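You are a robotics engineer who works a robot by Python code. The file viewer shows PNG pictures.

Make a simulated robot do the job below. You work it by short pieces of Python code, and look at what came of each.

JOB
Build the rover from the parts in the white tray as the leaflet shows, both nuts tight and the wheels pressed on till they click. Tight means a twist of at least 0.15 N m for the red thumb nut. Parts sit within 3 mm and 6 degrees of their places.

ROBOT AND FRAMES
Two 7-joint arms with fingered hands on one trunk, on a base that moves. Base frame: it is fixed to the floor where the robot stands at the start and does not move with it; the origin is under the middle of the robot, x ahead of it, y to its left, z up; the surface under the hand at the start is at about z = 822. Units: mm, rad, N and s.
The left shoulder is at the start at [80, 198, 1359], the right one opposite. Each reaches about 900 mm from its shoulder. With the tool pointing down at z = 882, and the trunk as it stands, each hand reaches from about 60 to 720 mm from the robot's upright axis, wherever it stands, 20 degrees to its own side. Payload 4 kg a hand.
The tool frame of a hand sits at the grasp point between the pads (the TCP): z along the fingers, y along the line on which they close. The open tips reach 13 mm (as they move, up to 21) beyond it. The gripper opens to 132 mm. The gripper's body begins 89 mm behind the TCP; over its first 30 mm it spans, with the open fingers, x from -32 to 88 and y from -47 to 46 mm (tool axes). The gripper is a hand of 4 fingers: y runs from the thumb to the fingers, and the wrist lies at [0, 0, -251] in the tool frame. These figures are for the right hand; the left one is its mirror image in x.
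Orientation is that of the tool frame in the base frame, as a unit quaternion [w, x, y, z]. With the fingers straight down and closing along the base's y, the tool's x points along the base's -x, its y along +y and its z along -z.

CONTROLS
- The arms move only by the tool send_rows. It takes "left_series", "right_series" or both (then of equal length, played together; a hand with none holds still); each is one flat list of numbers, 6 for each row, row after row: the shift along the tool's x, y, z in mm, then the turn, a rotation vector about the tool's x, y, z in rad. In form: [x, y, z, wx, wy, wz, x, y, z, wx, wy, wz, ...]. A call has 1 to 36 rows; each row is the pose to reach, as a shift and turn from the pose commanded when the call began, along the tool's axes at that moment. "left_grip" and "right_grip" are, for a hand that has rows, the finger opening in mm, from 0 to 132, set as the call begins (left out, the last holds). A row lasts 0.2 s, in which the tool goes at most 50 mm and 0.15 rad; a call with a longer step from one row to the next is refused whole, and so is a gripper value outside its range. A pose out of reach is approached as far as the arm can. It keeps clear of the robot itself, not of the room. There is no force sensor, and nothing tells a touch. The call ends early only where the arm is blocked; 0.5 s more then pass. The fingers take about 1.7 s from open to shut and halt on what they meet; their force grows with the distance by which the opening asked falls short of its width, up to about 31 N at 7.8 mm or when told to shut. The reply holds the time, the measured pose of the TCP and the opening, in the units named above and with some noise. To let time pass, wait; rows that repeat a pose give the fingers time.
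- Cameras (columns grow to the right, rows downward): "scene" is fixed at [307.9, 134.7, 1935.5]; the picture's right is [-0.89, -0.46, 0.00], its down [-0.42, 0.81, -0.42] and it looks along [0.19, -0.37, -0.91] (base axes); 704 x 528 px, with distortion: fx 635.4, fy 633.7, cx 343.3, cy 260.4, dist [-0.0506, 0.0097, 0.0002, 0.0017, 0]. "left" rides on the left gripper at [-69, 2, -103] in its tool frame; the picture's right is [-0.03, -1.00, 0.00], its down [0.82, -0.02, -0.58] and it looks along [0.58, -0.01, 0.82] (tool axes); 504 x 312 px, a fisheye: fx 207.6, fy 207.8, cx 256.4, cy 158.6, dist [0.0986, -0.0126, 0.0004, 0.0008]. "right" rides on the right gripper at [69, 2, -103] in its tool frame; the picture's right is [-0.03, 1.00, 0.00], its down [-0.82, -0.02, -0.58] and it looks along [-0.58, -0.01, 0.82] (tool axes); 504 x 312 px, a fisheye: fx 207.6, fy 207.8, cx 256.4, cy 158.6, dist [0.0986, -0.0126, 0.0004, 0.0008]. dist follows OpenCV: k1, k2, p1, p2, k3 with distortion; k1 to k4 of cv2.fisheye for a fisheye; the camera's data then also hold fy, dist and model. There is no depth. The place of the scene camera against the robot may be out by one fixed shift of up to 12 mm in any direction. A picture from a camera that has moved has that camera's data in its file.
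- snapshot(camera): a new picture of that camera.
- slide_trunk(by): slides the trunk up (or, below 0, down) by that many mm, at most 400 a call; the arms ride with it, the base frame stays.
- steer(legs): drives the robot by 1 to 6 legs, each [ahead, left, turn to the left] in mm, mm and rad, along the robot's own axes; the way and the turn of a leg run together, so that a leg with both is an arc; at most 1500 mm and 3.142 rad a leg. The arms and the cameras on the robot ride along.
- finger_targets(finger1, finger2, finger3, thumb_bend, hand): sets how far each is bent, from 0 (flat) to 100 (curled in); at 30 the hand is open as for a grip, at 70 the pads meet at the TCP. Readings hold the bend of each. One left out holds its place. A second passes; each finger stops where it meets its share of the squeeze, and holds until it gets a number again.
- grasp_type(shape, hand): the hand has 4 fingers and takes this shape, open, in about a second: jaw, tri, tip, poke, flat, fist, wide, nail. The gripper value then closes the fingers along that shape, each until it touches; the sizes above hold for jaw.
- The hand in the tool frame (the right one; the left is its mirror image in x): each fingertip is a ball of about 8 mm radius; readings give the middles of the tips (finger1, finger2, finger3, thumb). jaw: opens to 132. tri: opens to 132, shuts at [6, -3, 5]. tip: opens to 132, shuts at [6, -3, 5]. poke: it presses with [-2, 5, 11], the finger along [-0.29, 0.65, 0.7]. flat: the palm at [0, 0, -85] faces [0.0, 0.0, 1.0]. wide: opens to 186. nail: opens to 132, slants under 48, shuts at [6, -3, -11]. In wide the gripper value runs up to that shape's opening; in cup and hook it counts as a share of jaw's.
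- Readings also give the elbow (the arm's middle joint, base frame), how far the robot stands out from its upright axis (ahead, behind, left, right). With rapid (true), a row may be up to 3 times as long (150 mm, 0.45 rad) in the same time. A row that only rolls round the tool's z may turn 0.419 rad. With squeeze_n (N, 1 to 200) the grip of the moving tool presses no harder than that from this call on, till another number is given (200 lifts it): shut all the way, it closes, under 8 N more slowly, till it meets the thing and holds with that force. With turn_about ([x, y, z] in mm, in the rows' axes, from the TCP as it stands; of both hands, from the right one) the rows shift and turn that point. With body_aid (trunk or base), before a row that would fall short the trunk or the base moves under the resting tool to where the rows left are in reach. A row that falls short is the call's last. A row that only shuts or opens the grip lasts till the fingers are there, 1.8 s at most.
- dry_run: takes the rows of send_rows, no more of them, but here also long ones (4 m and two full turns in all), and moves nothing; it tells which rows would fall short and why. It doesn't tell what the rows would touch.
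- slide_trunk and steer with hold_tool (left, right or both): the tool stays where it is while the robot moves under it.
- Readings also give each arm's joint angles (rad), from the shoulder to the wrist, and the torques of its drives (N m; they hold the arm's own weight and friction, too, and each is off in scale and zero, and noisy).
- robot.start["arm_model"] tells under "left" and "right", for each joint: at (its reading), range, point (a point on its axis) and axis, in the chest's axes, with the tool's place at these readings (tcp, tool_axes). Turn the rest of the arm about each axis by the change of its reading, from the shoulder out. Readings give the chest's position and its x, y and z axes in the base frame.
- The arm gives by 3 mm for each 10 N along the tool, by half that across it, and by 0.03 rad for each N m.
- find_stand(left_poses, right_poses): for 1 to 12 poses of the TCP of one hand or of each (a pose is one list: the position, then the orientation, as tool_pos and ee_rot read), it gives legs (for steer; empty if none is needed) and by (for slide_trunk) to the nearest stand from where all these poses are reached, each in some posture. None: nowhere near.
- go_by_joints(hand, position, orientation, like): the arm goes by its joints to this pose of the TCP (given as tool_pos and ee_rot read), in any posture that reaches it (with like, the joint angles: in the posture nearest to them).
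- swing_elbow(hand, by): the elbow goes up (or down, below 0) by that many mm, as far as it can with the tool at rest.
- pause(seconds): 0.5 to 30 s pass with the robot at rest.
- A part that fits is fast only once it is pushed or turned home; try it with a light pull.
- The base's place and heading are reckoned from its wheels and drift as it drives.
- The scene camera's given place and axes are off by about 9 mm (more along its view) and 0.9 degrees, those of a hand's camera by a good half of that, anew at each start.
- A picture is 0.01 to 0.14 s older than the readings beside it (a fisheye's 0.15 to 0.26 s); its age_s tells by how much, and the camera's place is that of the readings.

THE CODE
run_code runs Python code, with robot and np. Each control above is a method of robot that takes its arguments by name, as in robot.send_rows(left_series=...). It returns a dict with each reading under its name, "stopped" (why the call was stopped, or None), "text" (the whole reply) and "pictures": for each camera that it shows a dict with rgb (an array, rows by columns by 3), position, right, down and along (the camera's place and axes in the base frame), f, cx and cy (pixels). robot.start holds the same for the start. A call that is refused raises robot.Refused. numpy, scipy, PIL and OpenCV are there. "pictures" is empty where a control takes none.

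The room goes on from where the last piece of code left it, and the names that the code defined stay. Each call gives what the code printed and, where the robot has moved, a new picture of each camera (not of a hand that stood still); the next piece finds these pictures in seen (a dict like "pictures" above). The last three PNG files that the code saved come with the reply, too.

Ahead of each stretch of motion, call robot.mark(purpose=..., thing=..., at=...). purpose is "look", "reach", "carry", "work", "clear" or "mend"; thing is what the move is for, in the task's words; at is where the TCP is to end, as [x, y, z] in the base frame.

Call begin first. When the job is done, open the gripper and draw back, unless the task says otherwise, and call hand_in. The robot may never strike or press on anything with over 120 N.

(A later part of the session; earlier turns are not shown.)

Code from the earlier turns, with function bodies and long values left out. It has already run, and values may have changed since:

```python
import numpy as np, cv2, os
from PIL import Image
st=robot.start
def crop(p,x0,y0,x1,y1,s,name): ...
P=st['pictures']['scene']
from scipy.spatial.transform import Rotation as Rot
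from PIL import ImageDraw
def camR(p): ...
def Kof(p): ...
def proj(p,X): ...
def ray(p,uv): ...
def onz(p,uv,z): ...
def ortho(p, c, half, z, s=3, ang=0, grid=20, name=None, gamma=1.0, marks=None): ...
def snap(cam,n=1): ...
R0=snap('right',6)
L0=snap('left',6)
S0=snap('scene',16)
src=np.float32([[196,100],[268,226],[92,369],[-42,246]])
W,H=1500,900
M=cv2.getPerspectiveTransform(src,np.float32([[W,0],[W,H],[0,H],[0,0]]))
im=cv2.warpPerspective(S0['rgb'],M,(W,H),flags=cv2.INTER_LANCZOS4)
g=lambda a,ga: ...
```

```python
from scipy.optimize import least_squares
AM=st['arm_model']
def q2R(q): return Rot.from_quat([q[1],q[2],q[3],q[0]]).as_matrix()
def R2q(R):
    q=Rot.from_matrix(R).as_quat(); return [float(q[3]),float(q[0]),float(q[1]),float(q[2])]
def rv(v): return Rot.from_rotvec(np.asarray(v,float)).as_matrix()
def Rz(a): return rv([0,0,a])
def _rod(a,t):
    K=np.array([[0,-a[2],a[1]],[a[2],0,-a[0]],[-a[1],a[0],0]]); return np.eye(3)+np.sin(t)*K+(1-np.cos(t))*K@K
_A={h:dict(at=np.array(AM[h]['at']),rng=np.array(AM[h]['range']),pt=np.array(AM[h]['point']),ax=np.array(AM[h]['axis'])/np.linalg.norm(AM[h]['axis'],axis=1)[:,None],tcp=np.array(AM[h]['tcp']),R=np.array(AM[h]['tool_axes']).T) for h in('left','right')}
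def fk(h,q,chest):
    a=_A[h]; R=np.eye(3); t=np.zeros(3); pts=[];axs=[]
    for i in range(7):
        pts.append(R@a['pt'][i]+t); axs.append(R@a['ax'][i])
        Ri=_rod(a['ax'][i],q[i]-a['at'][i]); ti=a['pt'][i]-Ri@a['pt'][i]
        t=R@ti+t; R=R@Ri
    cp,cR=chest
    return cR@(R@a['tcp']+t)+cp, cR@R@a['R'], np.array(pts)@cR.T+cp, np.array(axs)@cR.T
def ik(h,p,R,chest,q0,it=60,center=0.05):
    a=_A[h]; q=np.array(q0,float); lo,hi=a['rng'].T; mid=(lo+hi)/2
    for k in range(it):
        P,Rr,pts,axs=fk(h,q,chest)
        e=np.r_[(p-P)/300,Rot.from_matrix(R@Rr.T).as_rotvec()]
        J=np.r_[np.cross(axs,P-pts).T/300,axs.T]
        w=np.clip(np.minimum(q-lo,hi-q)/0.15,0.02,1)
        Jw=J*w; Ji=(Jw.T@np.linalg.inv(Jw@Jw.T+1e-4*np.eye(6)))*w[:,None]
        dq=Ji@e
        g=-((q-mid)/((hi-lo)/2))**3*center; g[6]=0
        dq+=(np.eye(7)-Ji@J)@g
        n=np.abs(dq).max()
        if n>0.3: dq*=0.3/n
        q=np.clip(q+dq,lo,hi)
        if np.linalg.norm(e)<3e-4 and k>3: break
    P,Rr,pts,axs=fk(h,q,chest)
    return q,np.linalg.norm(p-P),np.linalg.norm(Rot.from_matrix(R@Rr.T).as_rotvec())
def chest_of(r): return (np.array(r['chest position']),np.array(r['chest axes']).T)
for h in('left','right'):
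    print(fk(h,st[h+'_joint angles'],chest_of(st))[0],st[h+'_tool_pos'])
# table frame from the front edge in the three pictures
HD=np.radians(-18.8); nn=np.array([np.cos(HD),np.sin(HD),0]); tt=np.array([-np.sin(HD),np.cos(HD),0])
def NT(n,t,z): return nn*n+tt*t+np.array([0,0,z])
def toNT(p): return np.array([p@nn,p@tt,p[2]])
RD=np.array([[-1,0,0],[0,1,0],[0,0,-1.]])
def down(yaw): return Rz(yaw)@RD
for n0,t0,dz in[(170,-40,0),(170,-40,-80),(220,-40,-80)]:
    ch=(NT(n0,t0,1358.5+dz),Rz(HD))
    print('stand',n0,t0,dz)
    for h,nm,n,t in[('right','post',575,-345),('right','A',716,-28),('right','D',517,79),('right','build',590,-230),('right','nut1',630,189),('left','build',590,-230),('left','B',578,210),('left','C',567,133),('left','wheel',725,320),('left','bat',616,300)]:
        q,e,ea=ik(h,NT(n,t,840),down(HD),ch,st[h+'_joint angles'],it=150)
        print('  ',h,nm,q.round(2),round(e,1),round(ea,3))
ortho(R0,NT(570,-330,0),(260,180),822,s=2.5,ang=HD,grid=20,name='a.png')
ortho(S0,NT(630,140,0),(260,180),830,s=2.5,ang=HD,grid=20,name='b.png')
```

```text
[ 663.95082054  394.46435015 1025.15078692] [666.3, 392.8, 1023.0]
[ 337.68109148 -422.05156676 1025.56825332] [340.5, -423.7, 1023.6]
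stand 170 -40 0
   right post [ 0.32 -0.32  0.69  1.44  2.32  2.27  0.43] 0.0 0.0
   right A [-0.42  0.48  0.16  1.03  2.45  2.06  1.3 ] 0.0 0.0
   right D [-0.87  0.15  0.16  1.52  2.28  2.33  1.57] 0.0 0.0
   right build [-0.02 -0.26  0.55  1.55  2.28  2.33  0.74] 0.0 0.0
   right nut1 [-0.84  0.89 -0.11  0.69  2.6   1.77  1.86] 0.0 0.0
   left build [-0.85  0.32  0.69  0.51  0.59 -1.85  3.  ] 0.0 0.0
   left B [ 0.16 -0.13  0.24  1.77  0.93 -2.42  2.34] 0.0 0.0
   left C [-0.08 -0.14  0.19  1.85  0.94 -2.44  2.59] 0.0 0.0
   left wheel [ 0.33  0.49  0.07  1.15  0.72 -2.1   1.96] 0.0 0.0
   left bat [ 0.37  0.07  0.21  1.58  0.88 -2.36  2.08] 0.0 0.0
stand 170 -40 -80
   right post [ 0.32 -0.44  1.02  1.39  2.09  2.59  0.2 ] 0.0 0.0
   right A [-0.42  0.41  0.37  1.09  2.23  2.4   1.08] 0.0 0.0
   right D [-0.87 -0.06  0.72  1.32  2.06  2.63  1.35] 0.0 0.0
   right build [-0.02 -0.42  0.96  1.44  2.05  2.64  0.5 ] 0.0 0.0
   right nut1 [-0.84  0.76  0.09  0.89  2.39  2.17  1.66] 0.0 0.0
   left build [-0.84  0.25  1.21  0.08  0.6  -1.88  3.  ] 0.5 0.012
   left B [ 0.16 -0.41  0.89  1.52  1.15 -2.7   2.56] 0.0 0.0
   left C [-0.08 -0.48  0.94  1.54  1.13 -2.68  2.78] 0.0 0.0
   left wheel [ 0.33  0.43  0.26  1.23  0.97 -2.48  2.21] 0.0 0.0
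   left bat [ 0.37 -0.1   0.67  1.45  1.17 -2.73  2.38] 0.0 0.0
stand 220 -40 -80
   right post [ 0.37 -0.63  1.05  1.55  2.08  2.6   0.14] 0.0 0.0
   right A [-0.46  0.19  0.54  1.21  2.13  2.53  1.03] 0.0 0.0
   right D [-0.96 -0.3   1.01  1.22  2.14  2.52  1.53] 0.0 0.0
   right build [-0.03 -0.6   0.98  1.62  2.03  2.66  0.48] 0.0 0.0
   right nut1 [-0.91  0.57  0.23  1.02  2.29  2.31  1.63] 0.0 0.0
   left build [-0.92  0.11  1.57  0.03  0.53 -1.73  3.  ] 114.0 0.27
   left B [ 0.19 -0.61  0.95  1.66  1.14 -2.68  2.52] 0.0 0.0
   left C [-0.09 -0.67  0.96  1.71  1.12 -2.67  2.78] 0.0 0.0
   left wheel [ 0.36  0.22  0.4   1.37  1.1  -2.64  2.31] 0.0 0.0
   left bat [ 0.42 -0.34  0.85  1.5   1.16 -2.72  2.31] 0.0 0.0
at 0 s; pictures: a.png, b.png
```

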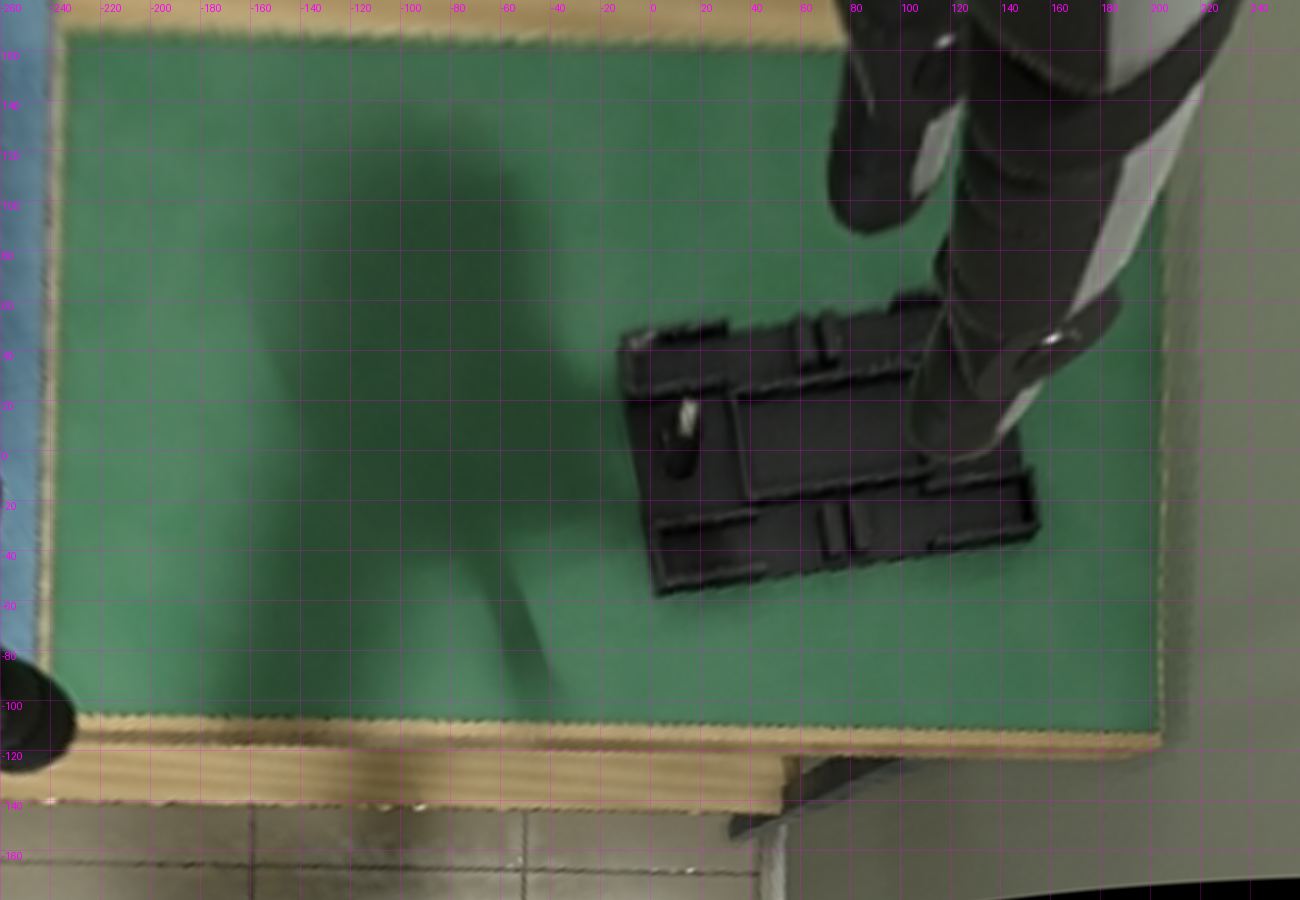

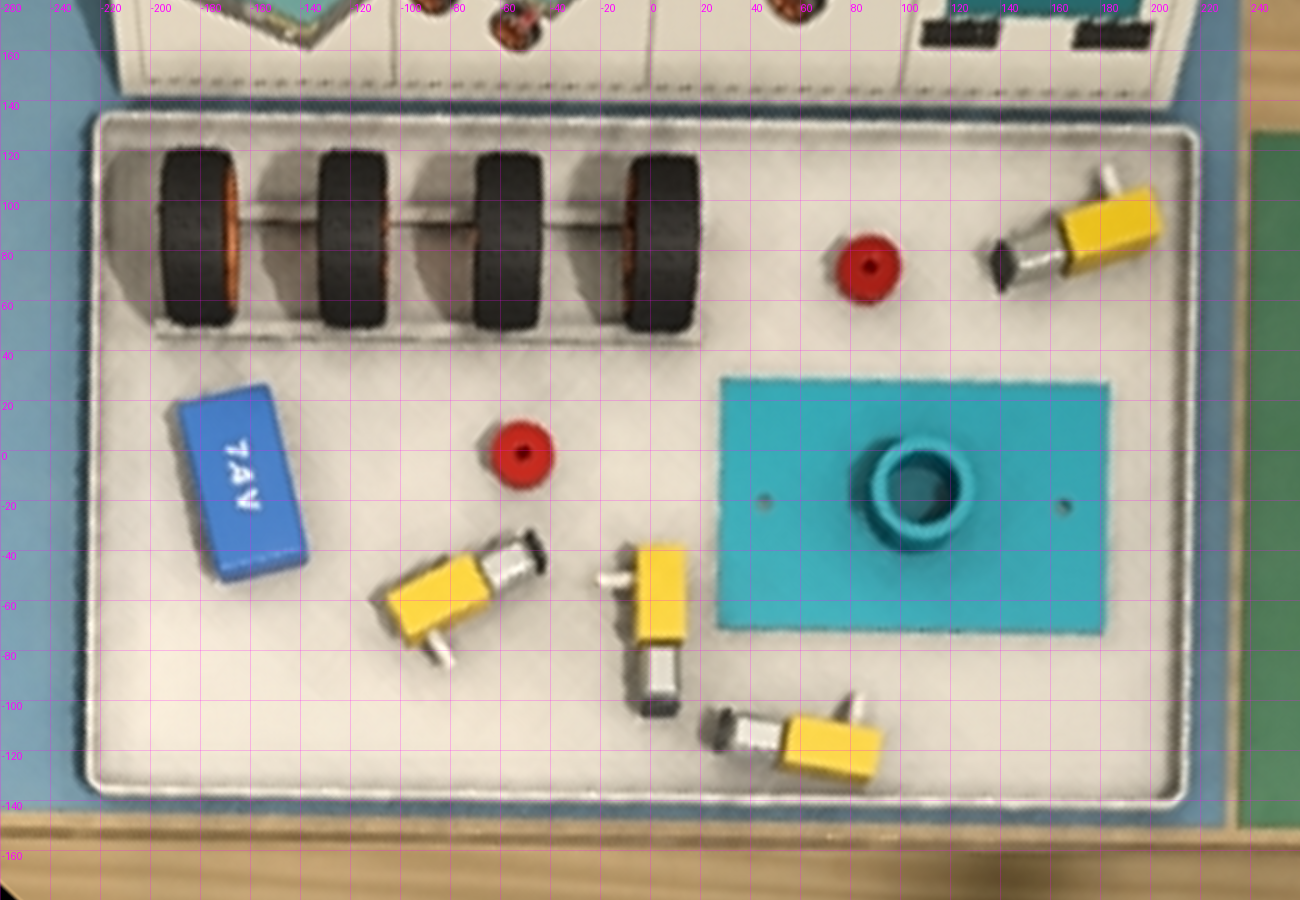

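```python
def pose(r,h): return np.array(r[h+'_tool_pos'],float), q2R(r[h+'_ee_rot'])
for h in('left','right'):
    p=st['pictures'][h]; P,R=pose(st,h)
    print(h,R.T@(p['position']-P)); print((R.T@camR(p)).round(4))
def sphere_outline(p,c,r,n=60):
    v=c-p['position']; d=np.linalg.norm(v); v/=d
    a=np.cross(v,[0.3,0.5,0.8]); a/=np.linalg.norm(a); b=np.cross(v,a)
    th=np.linspace(0,2*np.pi,n); rr=r*np.sqrt(1-r*r/d/d); cc=c-v*r*r/d
    return cc+rr*(np.cos(th)[:,None]*a+np.sin(th)[:,None]*b)
def view(p,box=None,s=3,lines=(),name=None,gamma=1.0,col=(255,0,255),ticks=10):
    H,W=p['rgb'].shape[:2]
    x0,y0,x1,y1=box if box is not None else (0,0,W,H)
    x0,y0,x1,y1=[int(round(v)) for v in (x0,y0,x1,y1)]
    a=(255*(p['rgb']/255.)**gamma).astype(np.uint8)
    I=Image.fromarray(a).crop((x0,y0,x1,y1)).resize((int((x1-x0)*s),int((y1-y0)*s)),Image.BICUBIC)
    D=ImageDraw.Draw(I,'RGBA')
    for L in lines:
        c=col
        if isinstance(L,tuple): L,c=L
        uv=(proj(p,np.asarray(L))-[x0,y0]+0.5)*s
        if uv.ndim==1 or len(uv)==1:
            u,v=uv.reshape(2); D.line([(u-4,v),(u+4,v)],fill=c); D.line([(u,v-4),(u,v+4)],fill=c)
        else: D.line([tuple(q) for q in uv],fill=c,width=1)
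    if ticks:
        for x in range(-(-x0//ticks)*ticks,x1,ticks):
            u=(x-x0+0.5)*s; D.line([(u,0),(u,6)],fill=(255,255,0)); 
            if s*ticks>=28 or x%(2*ticks)==0: D.text((u+2,4),str(x),fill=(255,255,0))
        for y in range(-(-y0//ticks)*ticks,y1,ticks):
            v=(y-y0+0.5)*s; D.line([(0,v),(6,v)],fill=(255,255,0)); D.text((8,v-5),str(y),fill=(255,255,0))
    if name: I.save(name)
    return I
for h,p,nm in(('right',R0,'a.png'),('left',L0,'b.png')):
    P,R=pose(st,h)
    tips=np.array([[18,74,5],[-18,74,5],[-18,-74,5],[18,-74,5.]])
    view(p,(80,90,430,230),4,[sphere_outline(p,P+R@t,8) for t in tips],nm,gamma=0.6)
r=robot.snapshot(camera='right'); print({k:v for k,v in r.items() if k!='pictures'})
print([ (robot.snapshot(camera='right')['pictures']['right']['position']) for i in range(4)])
print([m for m in dir(robot) if not m.startswith('_')])
```

```text
left [ -69.19512281    1.26140488 -103.83859512]
[[-0.0226  0.816   0.5776]
 [-0.9997 -0.0193 -0.0119]
 [ 0.0014 -0.5777  0.8162]]
right [  69.50786119    3.3        -103.86119214]
[[-2.580e-02 -8.155e-01 -5.782e-01]
 [ 9.997e-01 -2.080e-02 -1.520e-02]
 [ 3.000e-04 -5.784e-01  8.157e-01]]
{'stopped': None, 'text': 'taken', 'taken': ''}
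[array([ 271.2, -420.4, 1127.6]), array([ 271.2, -420.4, 1127.6]), array([ 271.2, -420.4, 1127.6]), array([ 271.2, -420.4, 1127.6])]
['Refused', 'start']
at 0 s; pictures: a.png, b.png
```

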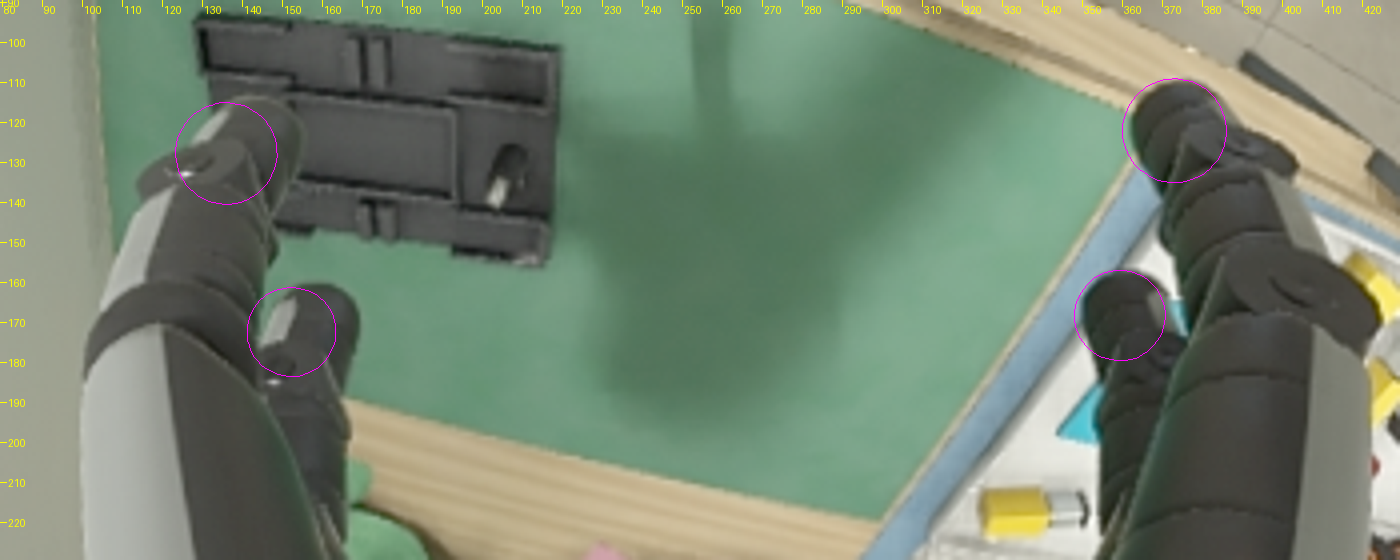

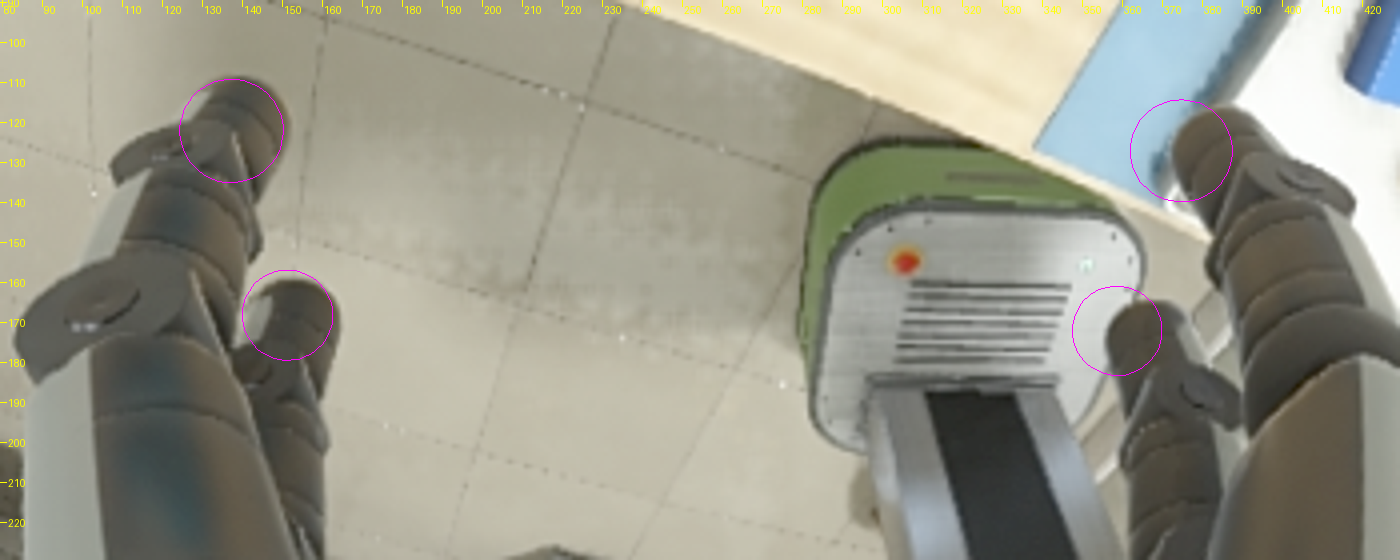

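```python
def tri(obs):
    A=np.zeros((3,3));b=np.zeros(3)
    for p,uv in obs:
        d=ray(p,uv)[0]; M=np.eye(3)-np.outer(d,d); A+=M; b+=M@p['position']
    X=np.linalg.solve(A,b); return X,[ (proj(p,X)-uv).round(1) for p,uv in obs]
print(tri([(L0,(306,155)),(R0,(393,5))]))
view(R0,(120,0,440,130),4,name='a.png',gamma=0.7)
ortho(S0,NT(350,-100,0),(550,450),0,s=1.2,ang=HD,grid=50,name='b.png')
ortho(L0,[0,0],(500,500),250,s=1,grid=50,name='c.png')
```

```text
(array([146.76000239, 127.97832164, 261.27966758]), [array([-0.3,  0.5]), array([-0.5,  0.5])])
at 0 s; pictures: a.png, b.png, c.png
```

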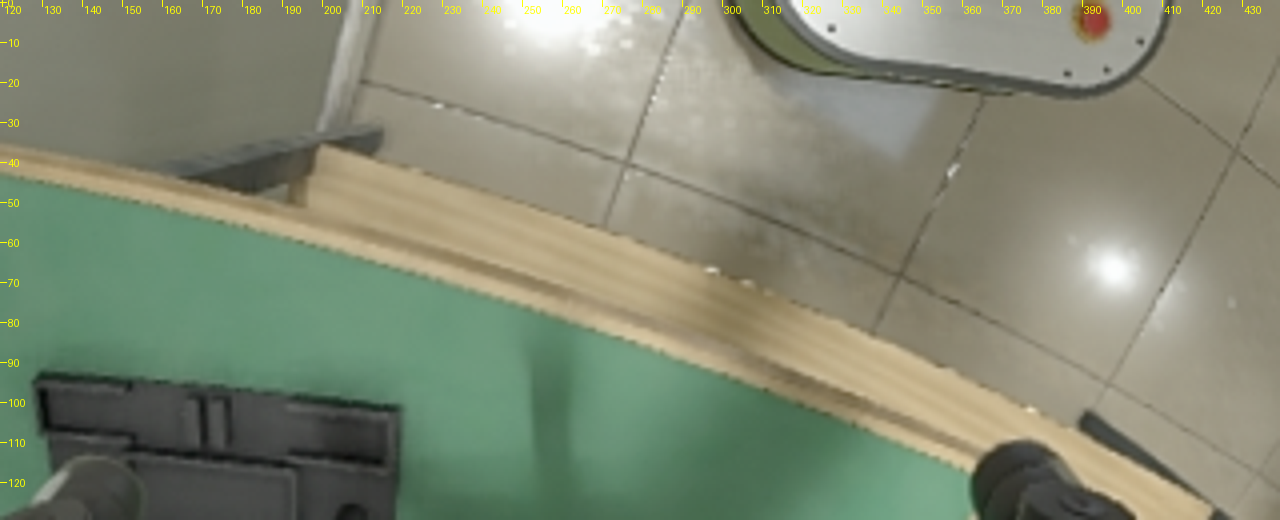

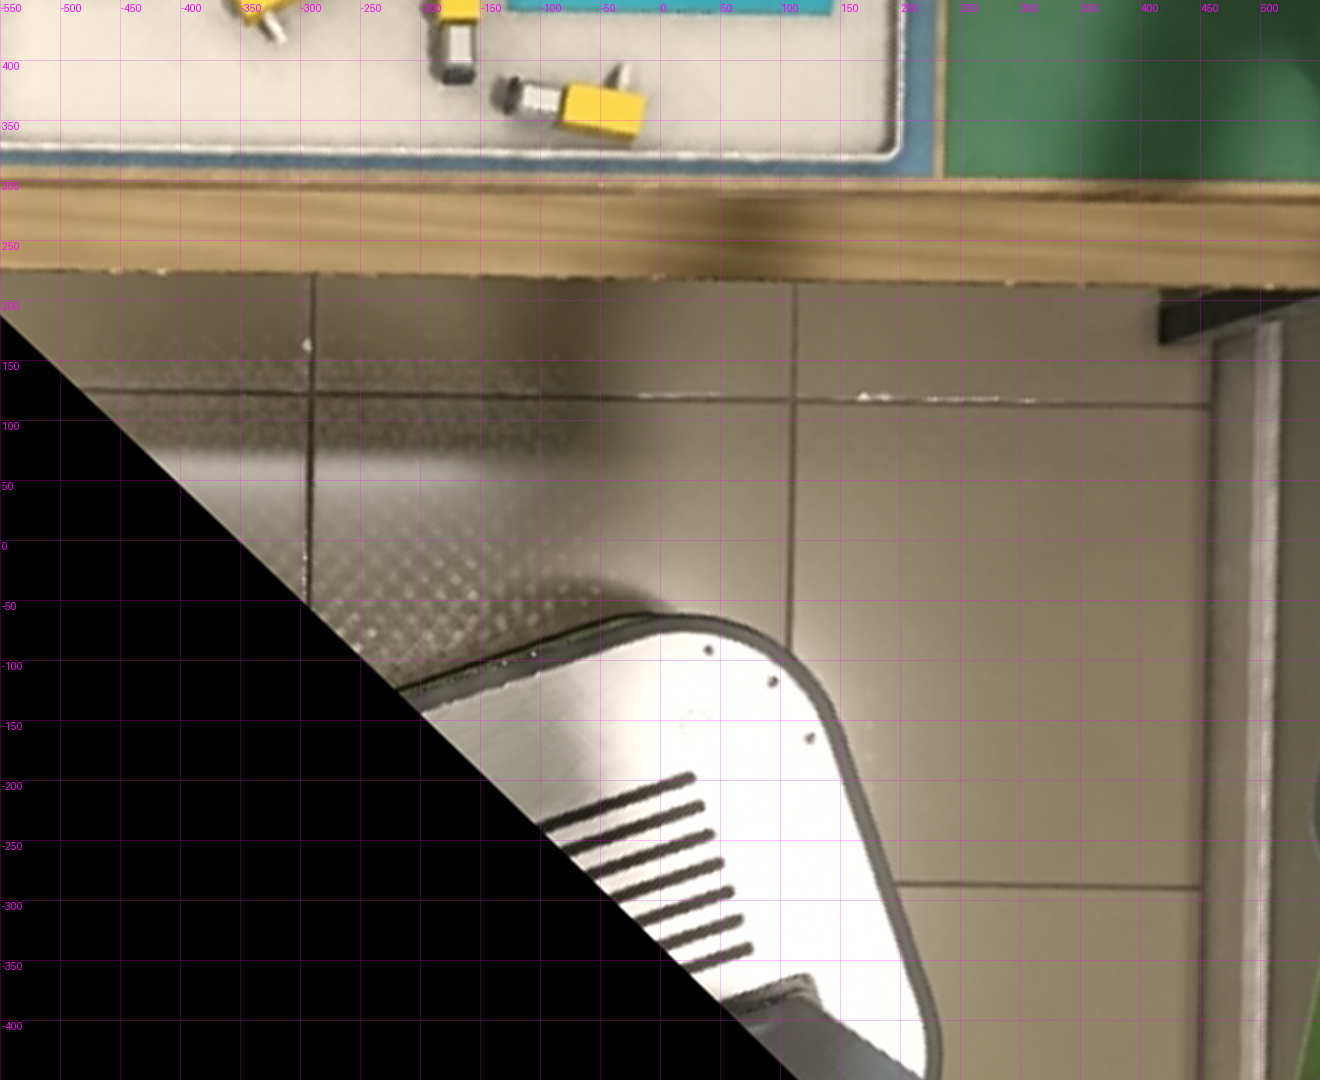

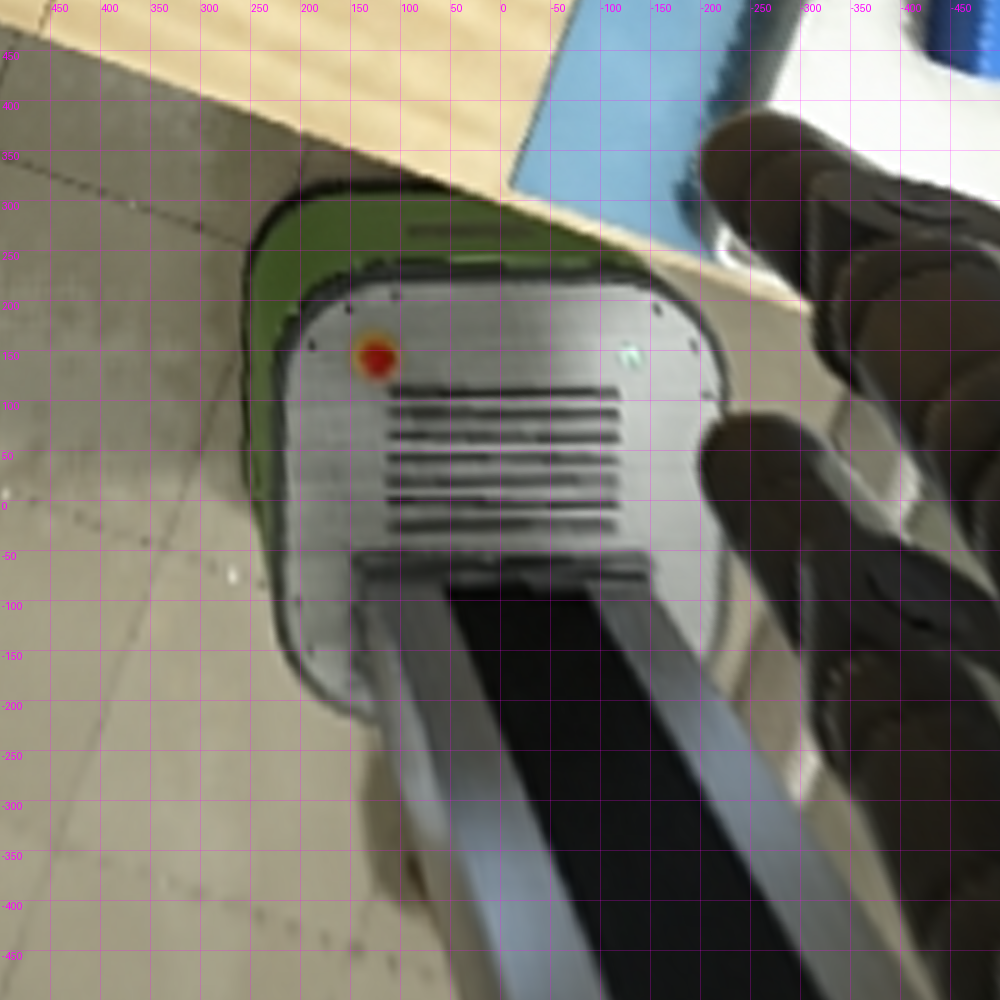

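```python
HD=np.radians(-19.2); nn=np.array([np.cos(HD),np.sin(HD),0]); tt=np.array([-np.sin(HD),np.cos(HD),0])
ch=(NT(180,-40,1358.5),Rz(HD))
ok=True
for h in('left','right'):
    P,R=pose(st,h); q,e,ea=ik(h,P,R,ch,st[h+'_joint angles'],it=150); print(h,q.round(2),e,ea); ok&=e<2
d=NT(180,-40,0)-np.array([-0.1,-3.4,0]); th=HD-0.001
leg=(Rz(-th/2)@d)[:2]/np.sinc(th/2/np.pi); print(leg,th)
LOG=[]
if ok:
    robot.mark(purpose='reach',thing='chassis',at=[float(v) for v in st['right_tool_pos']])
    r=robot.steer(legs=[[float(leg[0]),float(leg[1]),float(th)]],hold_tool='both'); print(r['text']); last=r
```

```text
left [ 1.06  0.21  1.03  0.78  1.16 -2.72  2.02] 0.009544818155200445 6.335605485959729e-05
right [ 0.24 -1.15  1.48  1.79  1.85  2.85 -0.29] 20.876821001703547 0.06899347979103308
[171.17772379 -66.31567432] -0.33610321638291124
at 0 s; pictures: none, as the robot has not moved
```

```python
from scipy.spatial.transform import Slerp
from scipy.interpolate import PchipInterpolator
CMD={h:pose(st,h) for h in('left','right')}
CMD={h:(CMD[h][0],RD.copy()) for h in CMD}
last=st; VIEWS={'R0':R0,'L0':L0,'S0':S0}; LOG=[]
def path_rows(start,wps,v=40.,w=0.13,n=None,blend=25.,minrows=2):
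    # waypoints (P,R) -> list of poses, corners rounded, eased at both ends
    Ps=np.array([start[0]]+[x[0] for x in wps],float); Rs=Rot.from_matrix([start[1]]+[x[1] for x in wps])
    dl=np.linalg.norm(np.diff(Ps,axis=0),axis=1); da=(Rs[1:]*Rs[:-1].inv()).magnitude()
    c=np.maximum(np.maximum(dl/v,da/w),1e-3); s=np.r_[0,np.cumsum(c)]
    u=np.linspace(0,s[-1],600); Pd=np.stack([np.interp(u,s,Ps[:,k]) for k in range(3)],1)
    for i in range(1,len(s)-1):
        b=min(blend/v,c[i-1]*0.45,c[i]*0.45)
        if b<=0: continue
        m=(u>s[i]-b)&(u<s[i]+b); x=((u[m]-s[i]+b)/(2*b))[:,None]
        A=Ps[i]+(Ps[i-1]-Ps[i])*b/c[i-1]; B=Ps[i]+(Ps[i+1]-Ps[i])*b/c[i]
        Pd[m]=(1-x)**2*A+2*x*(1-x)*Ps[i]+x*x*B
    N=n or max(minrows,int(np.ceil(s[-1]+2)))
    ramp=min(2.,N/2.); tg=np.linspace(0,N,2001); vel=np.clip(np.minimum(tg,N-tg)/ramp,0,1); cs=np.cumsum(vel); cs=cs/cs[-1]*s[-1]
    ui=np.clip(np.interp(np.arange(1,N+1),tg,cs),0,s[-1]); ui[-1]=s[-1]
    sl=Slerp(s,Rs)(ui).as_matrix()
    return [(np.array([np.interp(x,u,Pd[:,k]) for k in range(3)]),sl[i]) for i,x in enumerate(ui)]
def series(h,poses):
    P0,R0_=CMD[h]; out=[]
    for P,R in poses: out+=list(R0_.T@(P-P0))+list(Rot.from_matrix(R0_.T@R).as_rotvec())
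    return [float(x) for x in out]
def report(r,hs):
    for h in hs:
        P,R=pose(r,h)
        print(h,'NT',toNT(P).round(1),'err',toNT(P-CMD[h][0]).round(1),'rot',Rot.from_matrix(R@CMD[h][1].T).as_rotvec().round(3),'open',r[h+'_opening'],'q',np.round(r[h+'_joint angles'],2))
    print('t',r['time'],'stopped',r['stopped'],'chest z',r['chest position'][2])
def play(poses,grip={},quiet=False,**kw):
    global last
    N=max(len(v) for v in poses.values())
    poses={h:list(v)+[v[-1]]*(N-len(v)) for h,v in poses.items()}
    nch=int(np.ceil(N/36)); sz=int(np.ceil(N/nch))
    for i in range(0,N,sz):
        a={}
        for h in poses:
            a[h+'_series']=series(h,poses[h][i:i+sz])
            if h in grip and i==0: a[h+'_grip']=float(grip[h])
        r=robot.send_rows(**a,**kw); last=r
        for h in poses: CMD[h]=poses[h][i:i+sz][-1]
        LOG.append(dict(r={k:v for k,v in r.items() if k!='pictures'},cams={k:{a:b for a,b in v.items() if a!='rgb'} for k,v in r['pictures'].items()},cmd=dict(CMD)))
        if r['stopped']: print('STOPPED',r['text']); break
    if not quiet: report(r,poses.keys())
    return r
def go(h,wps,grip=None,v=40.,w=0.13,n=None,blend=25.,hold=0,**kw):
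    if isinstance(wps,tuple): wps=[wps]
    ps=path_rows(CMD[h],wps,v,w,n,blend); ps+= [ps[-1]]*hold
    return play({h:ps},{} if grip is None else {h:grip},**kw)
def dry(h,wps):
    if isinstance(wps,tuple): wps=[wps]
    r=robot.dry_run(**{h+'_series':series(h,wps)}); print(r['text']); return r
def mark(p,thing,at): robot.mark(purpose=p,thing=thing,at=[float(x) for x in at])
def grab(cam,name,n=6):
    p=snap(cam,n); p['r']={k:v for k,v in last.items() if k!='pictures'}; p['cmd']=dict(CMD); p['cam']=cam; VIEWS[name]=p; return p
for k,c in(('R0','right'),('L0','left'),('S0','scene')): VIEWS[k]['r']={a:b for a,b in st.items() if a!='pictures'}; VIEWS[k]['cam']=c
post=onz(R0,(207.5,129),826); print(post,toNT(post))
tgt=(np.r_[post[:2],915],down(HD+np.radians(8)))
dry('right',tgt)
mark('reach','chassis',[post[0],post[1],845])
r=robot.grasp_type(shape='tip',hand='right'); print(r['text']); last=r
grab('right','R0tip')
r=go('right',tgt,grip=50); print(r['text'])
R1=grab('right','R1'); view(R1,None,3,name='a.png',gamma=0.6,ticks=20)
```

```text
[ 422.587169   -504.77109223  826.        ] [ 565.08371324 -337.71906666  826.        ]
every row is in reach
right fingertips at the last pose, as now bent (base frame): [[418.0, -428.0, 911.0], [453.0, -435.0, 911.0], [424.0, -580.0, 911.0], [389.0, -573.0, 911.0]]
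time: 0.9
left_tool_pos: [666.1, 392.4, 1022.9]
left_ee_rot: [-0.001, -0.001, 1.0, 0.0]
left_opening: 131.9
left_shape: jaw
left_bend: [30.0, 30.0, 30.0, 30.0]
left_fingertips: [[-17.5, 74.4, 4.9], [18.5, 73.2, 5.3], [19.0, -74.1, 4.8], [-18.6, -73.9, 5.4]]
left_joint angles: [0.321, 1.052, 0.044, 0.742, 0.859, -2.325, 2.107]
left_joint torques: [-1.46, 21.81, 12.22, 6.69, 0.13, 0.49, 0.42]
left_elbow: [375.0, 297.3, 1230.1]
right_tool_pos: [340.5, -423.3, 1023.8]
right_ee_rot: [-0.002, 0.0, 1.0, 0.0]
right_opening: 132.0
right_shape: tip
right_bend: [30.0, 30.0, 30.0, 30.0]
right_fingertips: [[18.5, 73.6, 5.7], [-17.8, 74.2, 5.0], [-18.5, -73.6, 4.6], [17.8, -74.3, 4.6]]
right_joint angles: [0.719, -0.67, 1.658, 1.073, 1.847, 2.861, -0.443]
right_joint torques: [0.14, 6.44, 11.8, 5.03, 0.03, -0.15, 0.09]
right_elbow: [122.3, -233.8, 1166.4]
trunk travel left (down, up): [-768.0, 72.0]
robot x, y, heading: [-0.1, -3.4, 0.001]
stands out: [761.0, 275.0, 476.0, 505.0]
chest position: [3.5, 1.6, 1358.5]
chest axes: [[1.0, 0.0, -0.0025], [0.0, 1.0, -0.0003], [0.0025, 0.0003, 1.0]]
right NT [ 563.9 -338.5  916.2] err [-1.2 -0.8  1.2] rot [-0.004  0.     0.001] open 50.8 q [ 0.74 -0.01  0.92  0.96  2.26  2.37  0.14]
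t 3.2 stopped None chest z 1358.0
time: 3.2
left_tool_pos: [667.7, 391.7, 1024.3]
left_ee_rot: [-0.001, -0.001, 1.0, 0.0]
left_opening: 131.9
left_shape: jaw
left_bend: [30.0, 30.0, 30.0, 30.0]
left_fingertips: [[-17.5, 74.4, 4.9], [18.5, 73.2, 5.3], [19.0, -74.1, 4.8], [-18.6, -73.9, 5.4]]
left_joint angles: [0.323, 1.044, 0.065, 0.733, 0.86, -2.33, 2.11]
left_joint torques: [-1.83, 21.7, 13.22, 7.79, 0.2, 0.39, 0.46]
left_elbow: [377.0, 296.3, 1230.7]
right_tool_pos: [421.2, -505.1, 916.2]
right_ee_rot: [0.0, 0.097, 0.995, -0.002]
right_opening: 50.8
right_shape: tip
right_bend: [55.0, 55.0, 55.0, 54.0]
right_fingertips: [[17.8, 32.0, 4.7], [-18.2, 32.7, 4.6], [-18.1, -33.3, 4.6], [17.4, -32.6, 4.7]]
right_joint angles: [0.737, -0.009, 0.918, 0.958, 2.255, 2.368, 0.14]
right_joint torques: [0.46, 11.25, 12.22, 5.9, 0.03, -0.09, 0.04]
right_elbow: [191.3, -299.1, 1117.5]
right joints allow a turn about the tool's z of: [3.142, -3.316]
trunk travel left (down, up): [-768.0, 72.0]
robot x, y, heading: [-0.1, -3.4, 0.001]
stands out: [762.0, 275.0, 475.0, 575.0]
chest position: [4.6, -0.5, 1358.0]
chest axes: [[1.0, 0.0, -0.003], [0.0, 1.0, 0.0002], [0.003, -0.0002, 1.0]]
at 3 s; pictures: scene, right, a.png
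```

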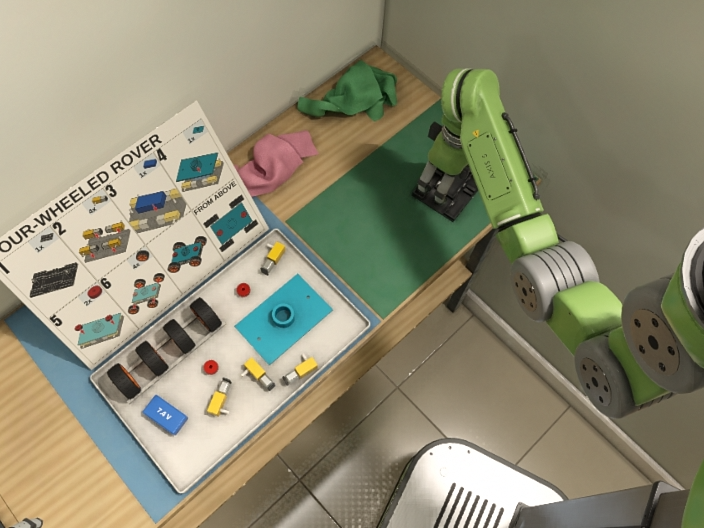

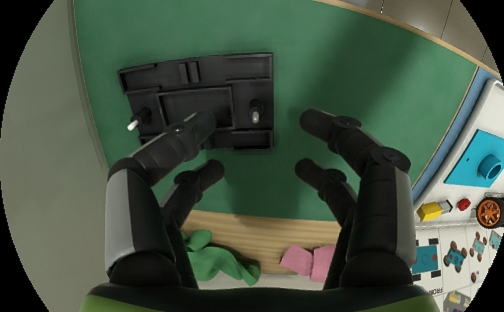

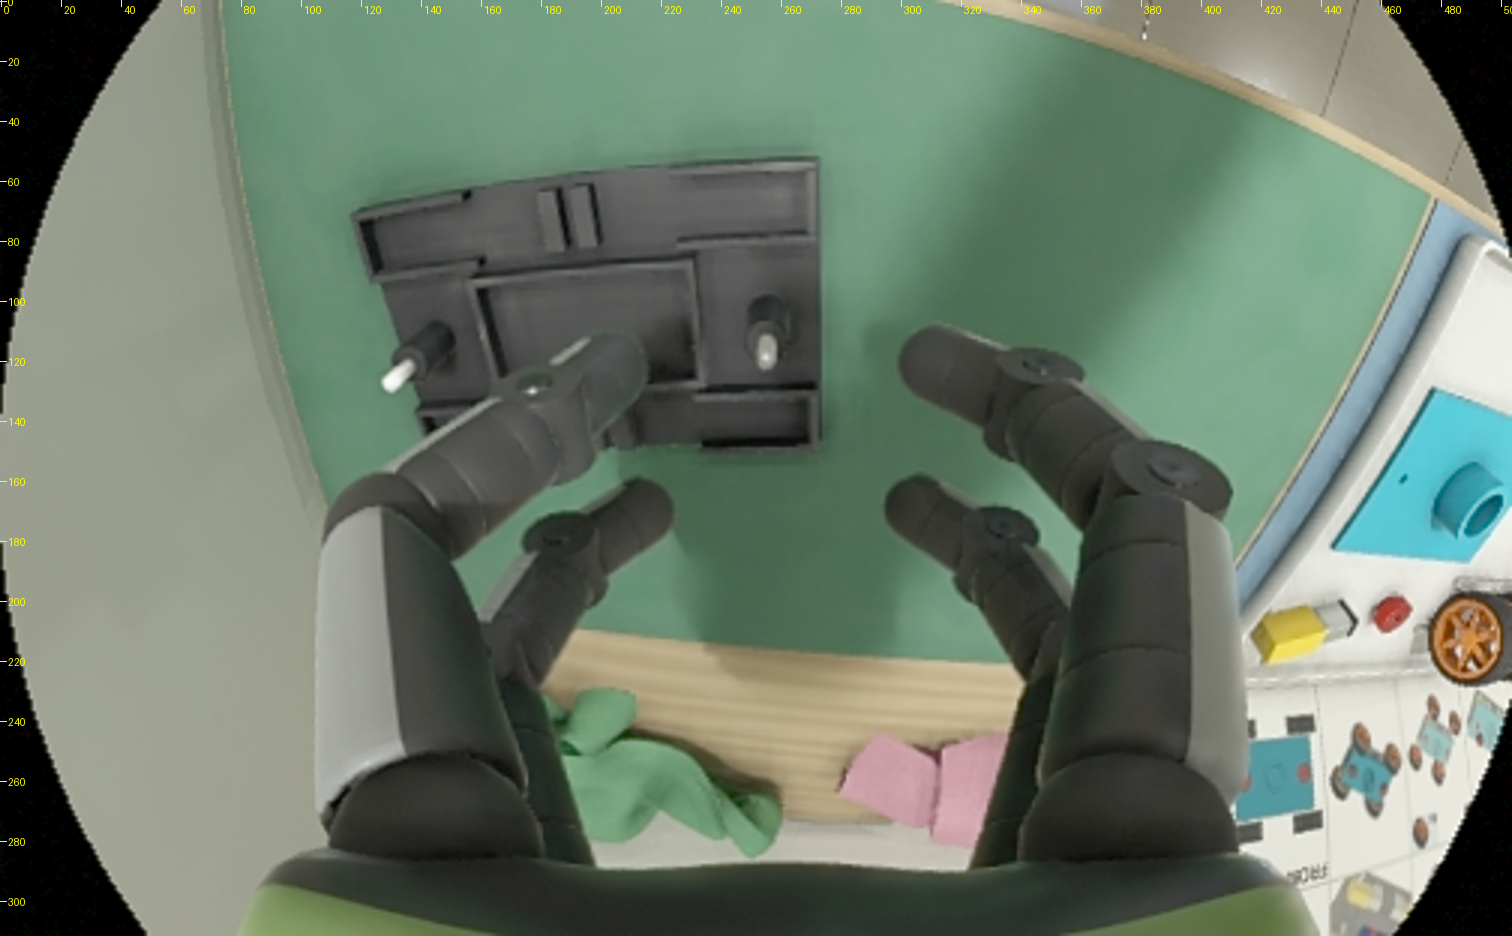

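```python
for k in('R0','R0tip','R1'):
    p=VIEWS[k]; P,R=pose(p['r'],'right'); print(k,p['position'],P,(R.T@(p['position']-P)).round(2),Rot.from_matrix(R.T@camR(p)).as_rotvec().round(4))
for l in LOG: print(l['cams'].keys(), l['cams']['right']['position'])
R1=grab('right','R1',16)
view(R1,(110,42,285,160),8,name='a.png',gamma=0.5)
ortho(R1,post+Rz(HD+np.radians(8))@[0,-58,0],(95,70),832,s=7,ang=HD+np.radians(8),grid=10,name='b.png',gamma=0.5)
view(R1,(400,100,504,312),6,name='c.png',gamma=1)
```

```text
R0 [ 271.2 -420.4 1127.6] [ 340.5 -423.7 1023.6] [  69.51    3.3  -103.86] [-0.4782 -0.4911  1.5409]
R0tip [ 271.3 -420.  1127.9] [ 340.5 -423.3 1023.8] [  69.62    3.3  -103.82] [-0.4788 -0.4921  1.5406]
R1 [ 352.8 -488.8 1019.2] [ 421.2 -505.1  916.2] [  70.22    2.37 -103.04] [-0.4778 -0.4905  1.54  ]
Traceback (most recent call last):
  File "code9", line 4, in <module>
    for l in LOG: print(l['cams'].keys(), l['cams']['right']['position'])
                                          ~~~~~~~~~^^^^^^^^^
KeyError: 'right'
at 3 s; pictures: none, as the robot has not moved
```

```python
R1=grab('right','R1',16)
view(R1,(110,42,285,160),8,name='a.png',gamma=0.5)
ortho(R1,post+Rz(HD+np.radians(8))@[0,-58,0],(95,70),832,s=7,ang=HD+np.radians(8),grid=10,name='b.png',gamma=0.5)
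view(R1,(400,100,504,312),6,name='c.png',gamma=1)
print(LOG[-1]['cams'].keys())
```

```text
dict_keys([])
at 3 s; pictures: a.png, b.png, c.png
```

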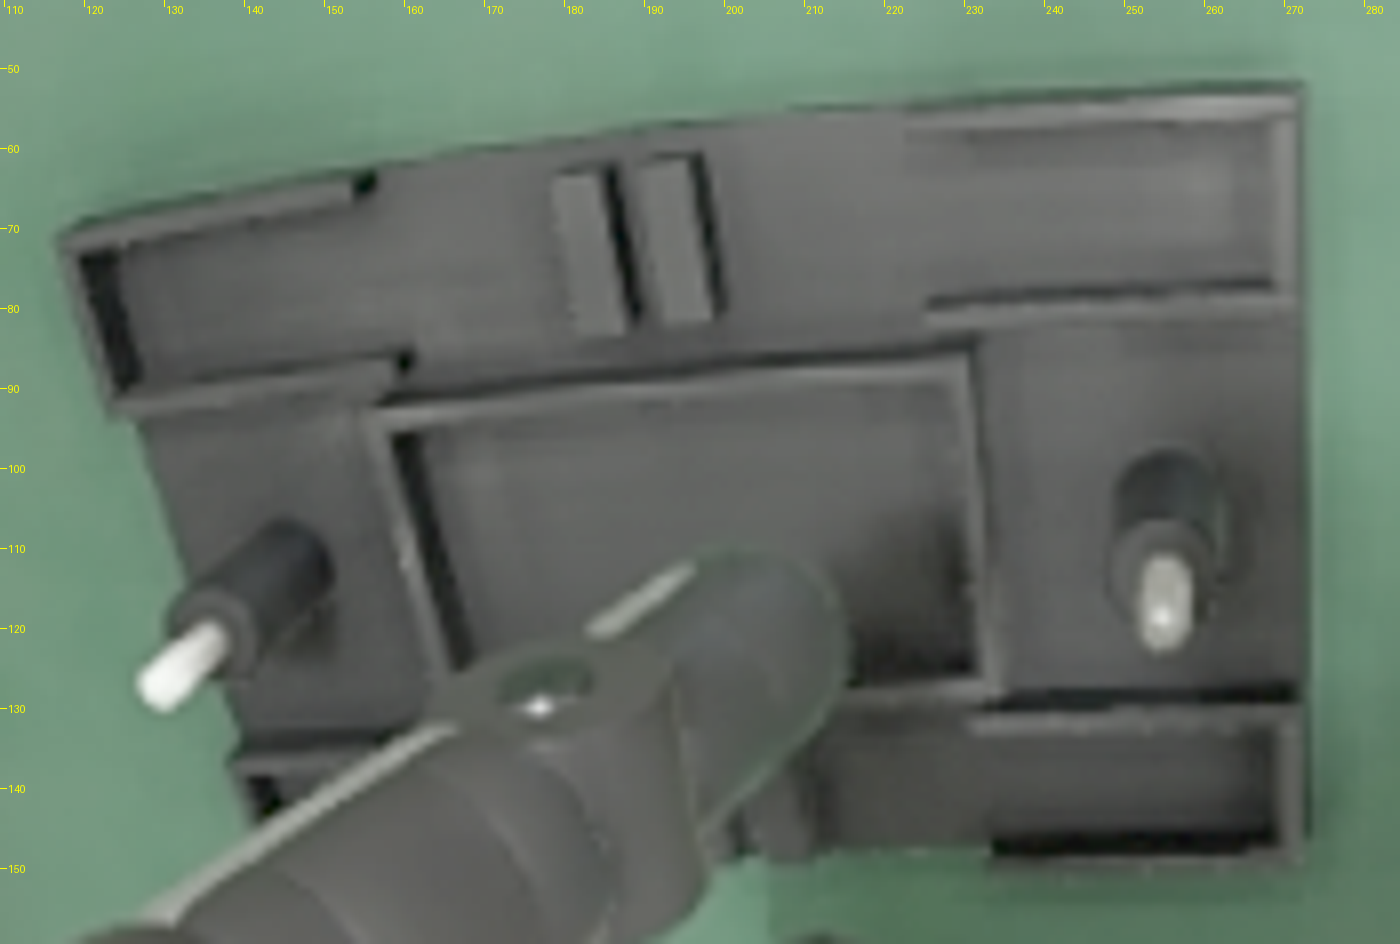

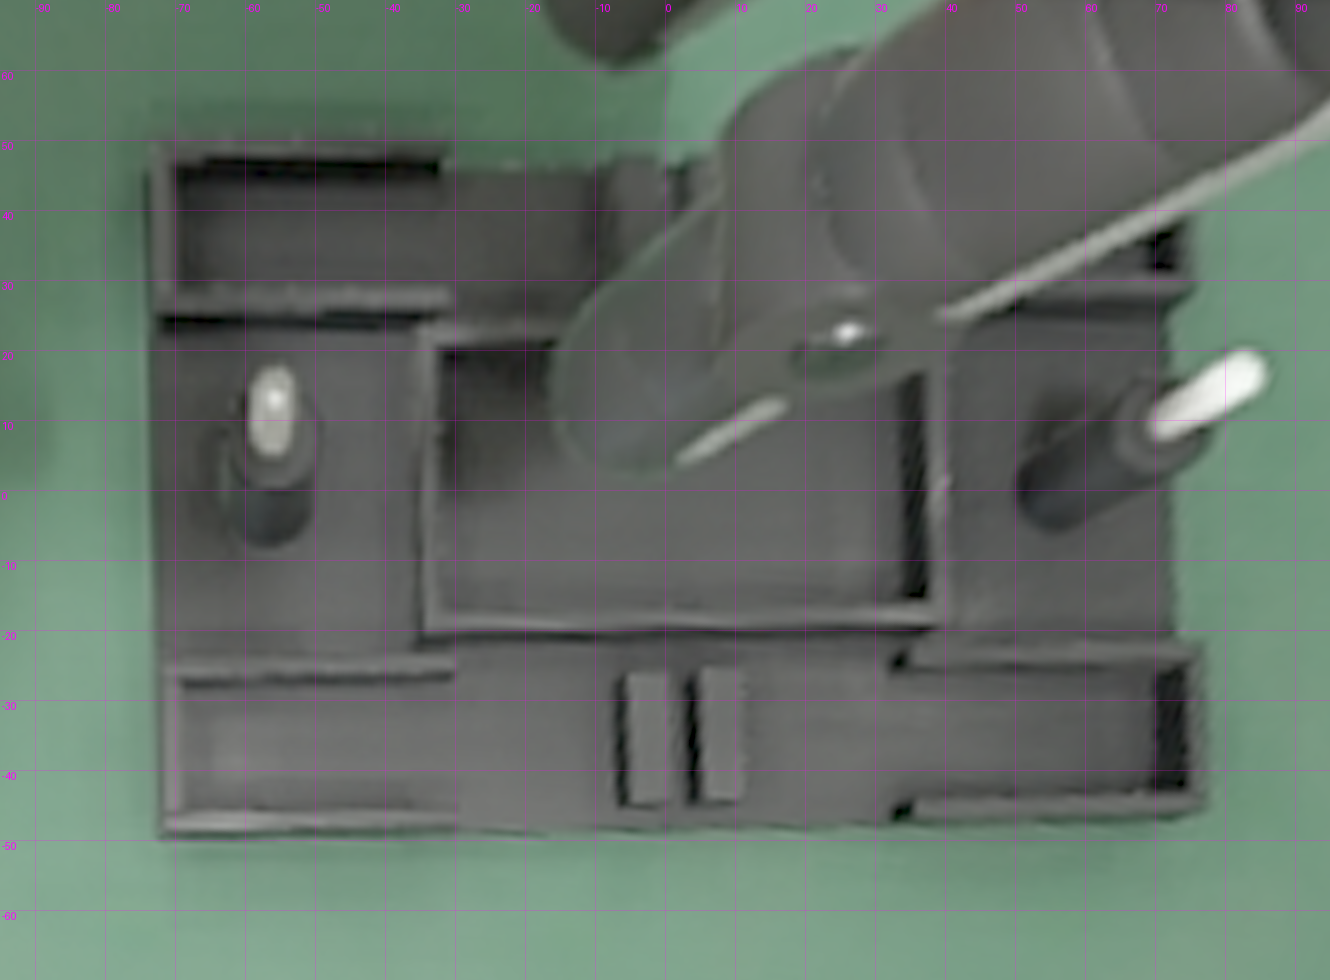

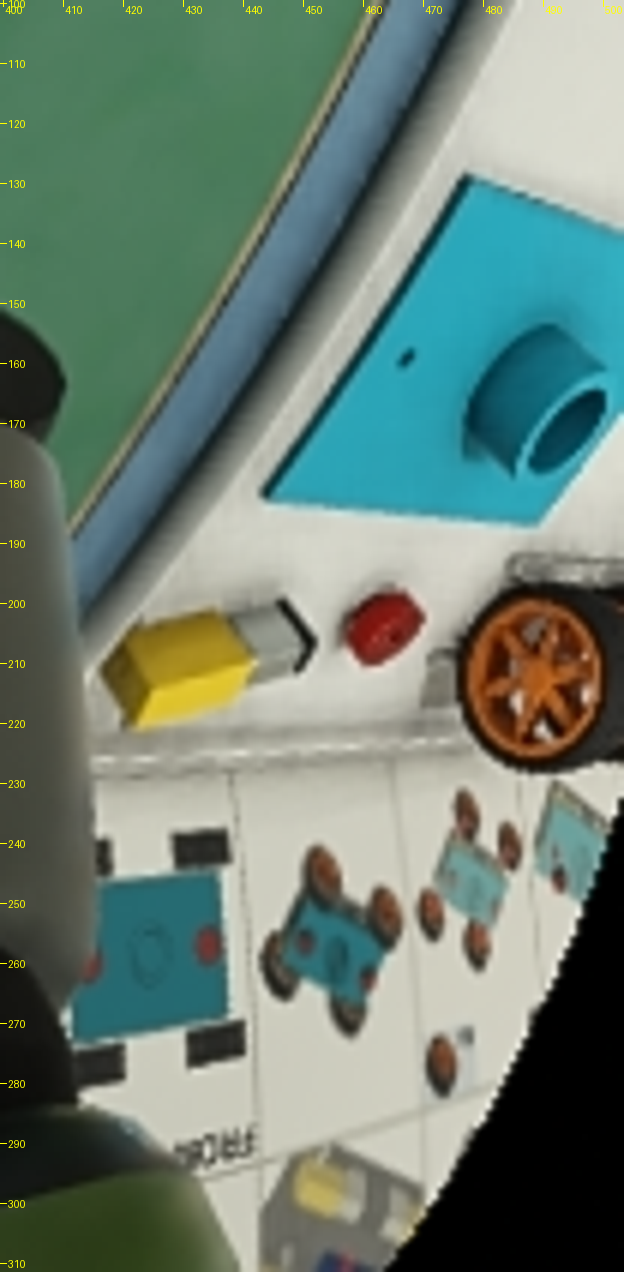

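```python
import shutil, importlib, scipy
print(shutil.which('gcc'),shutil.which('cc'),os.cpu_count(),cv2.__version__,scipy.__version__,np.__version__)
for m in('numba','matplotlib','skimage'):
    print(m,importlib.util.find_spec(m) is not None)
P,R=pose(R1['r'],'right')
tips=np.array([[18,33.4,5],[-18,33.4,5],[-18,-33.4,5],[18,-33.4,5.]])
view(R1,(170,95,350,200),8,[sphere_outline(R1,P+R@t,8) for t in tips],'a.png',gamma=0.6)
```

```text
None None 2 4.12.0 1.16.1 2.3.5
numba False
matplotlib False
skimage False
at 3 s; pictures: a.png
```

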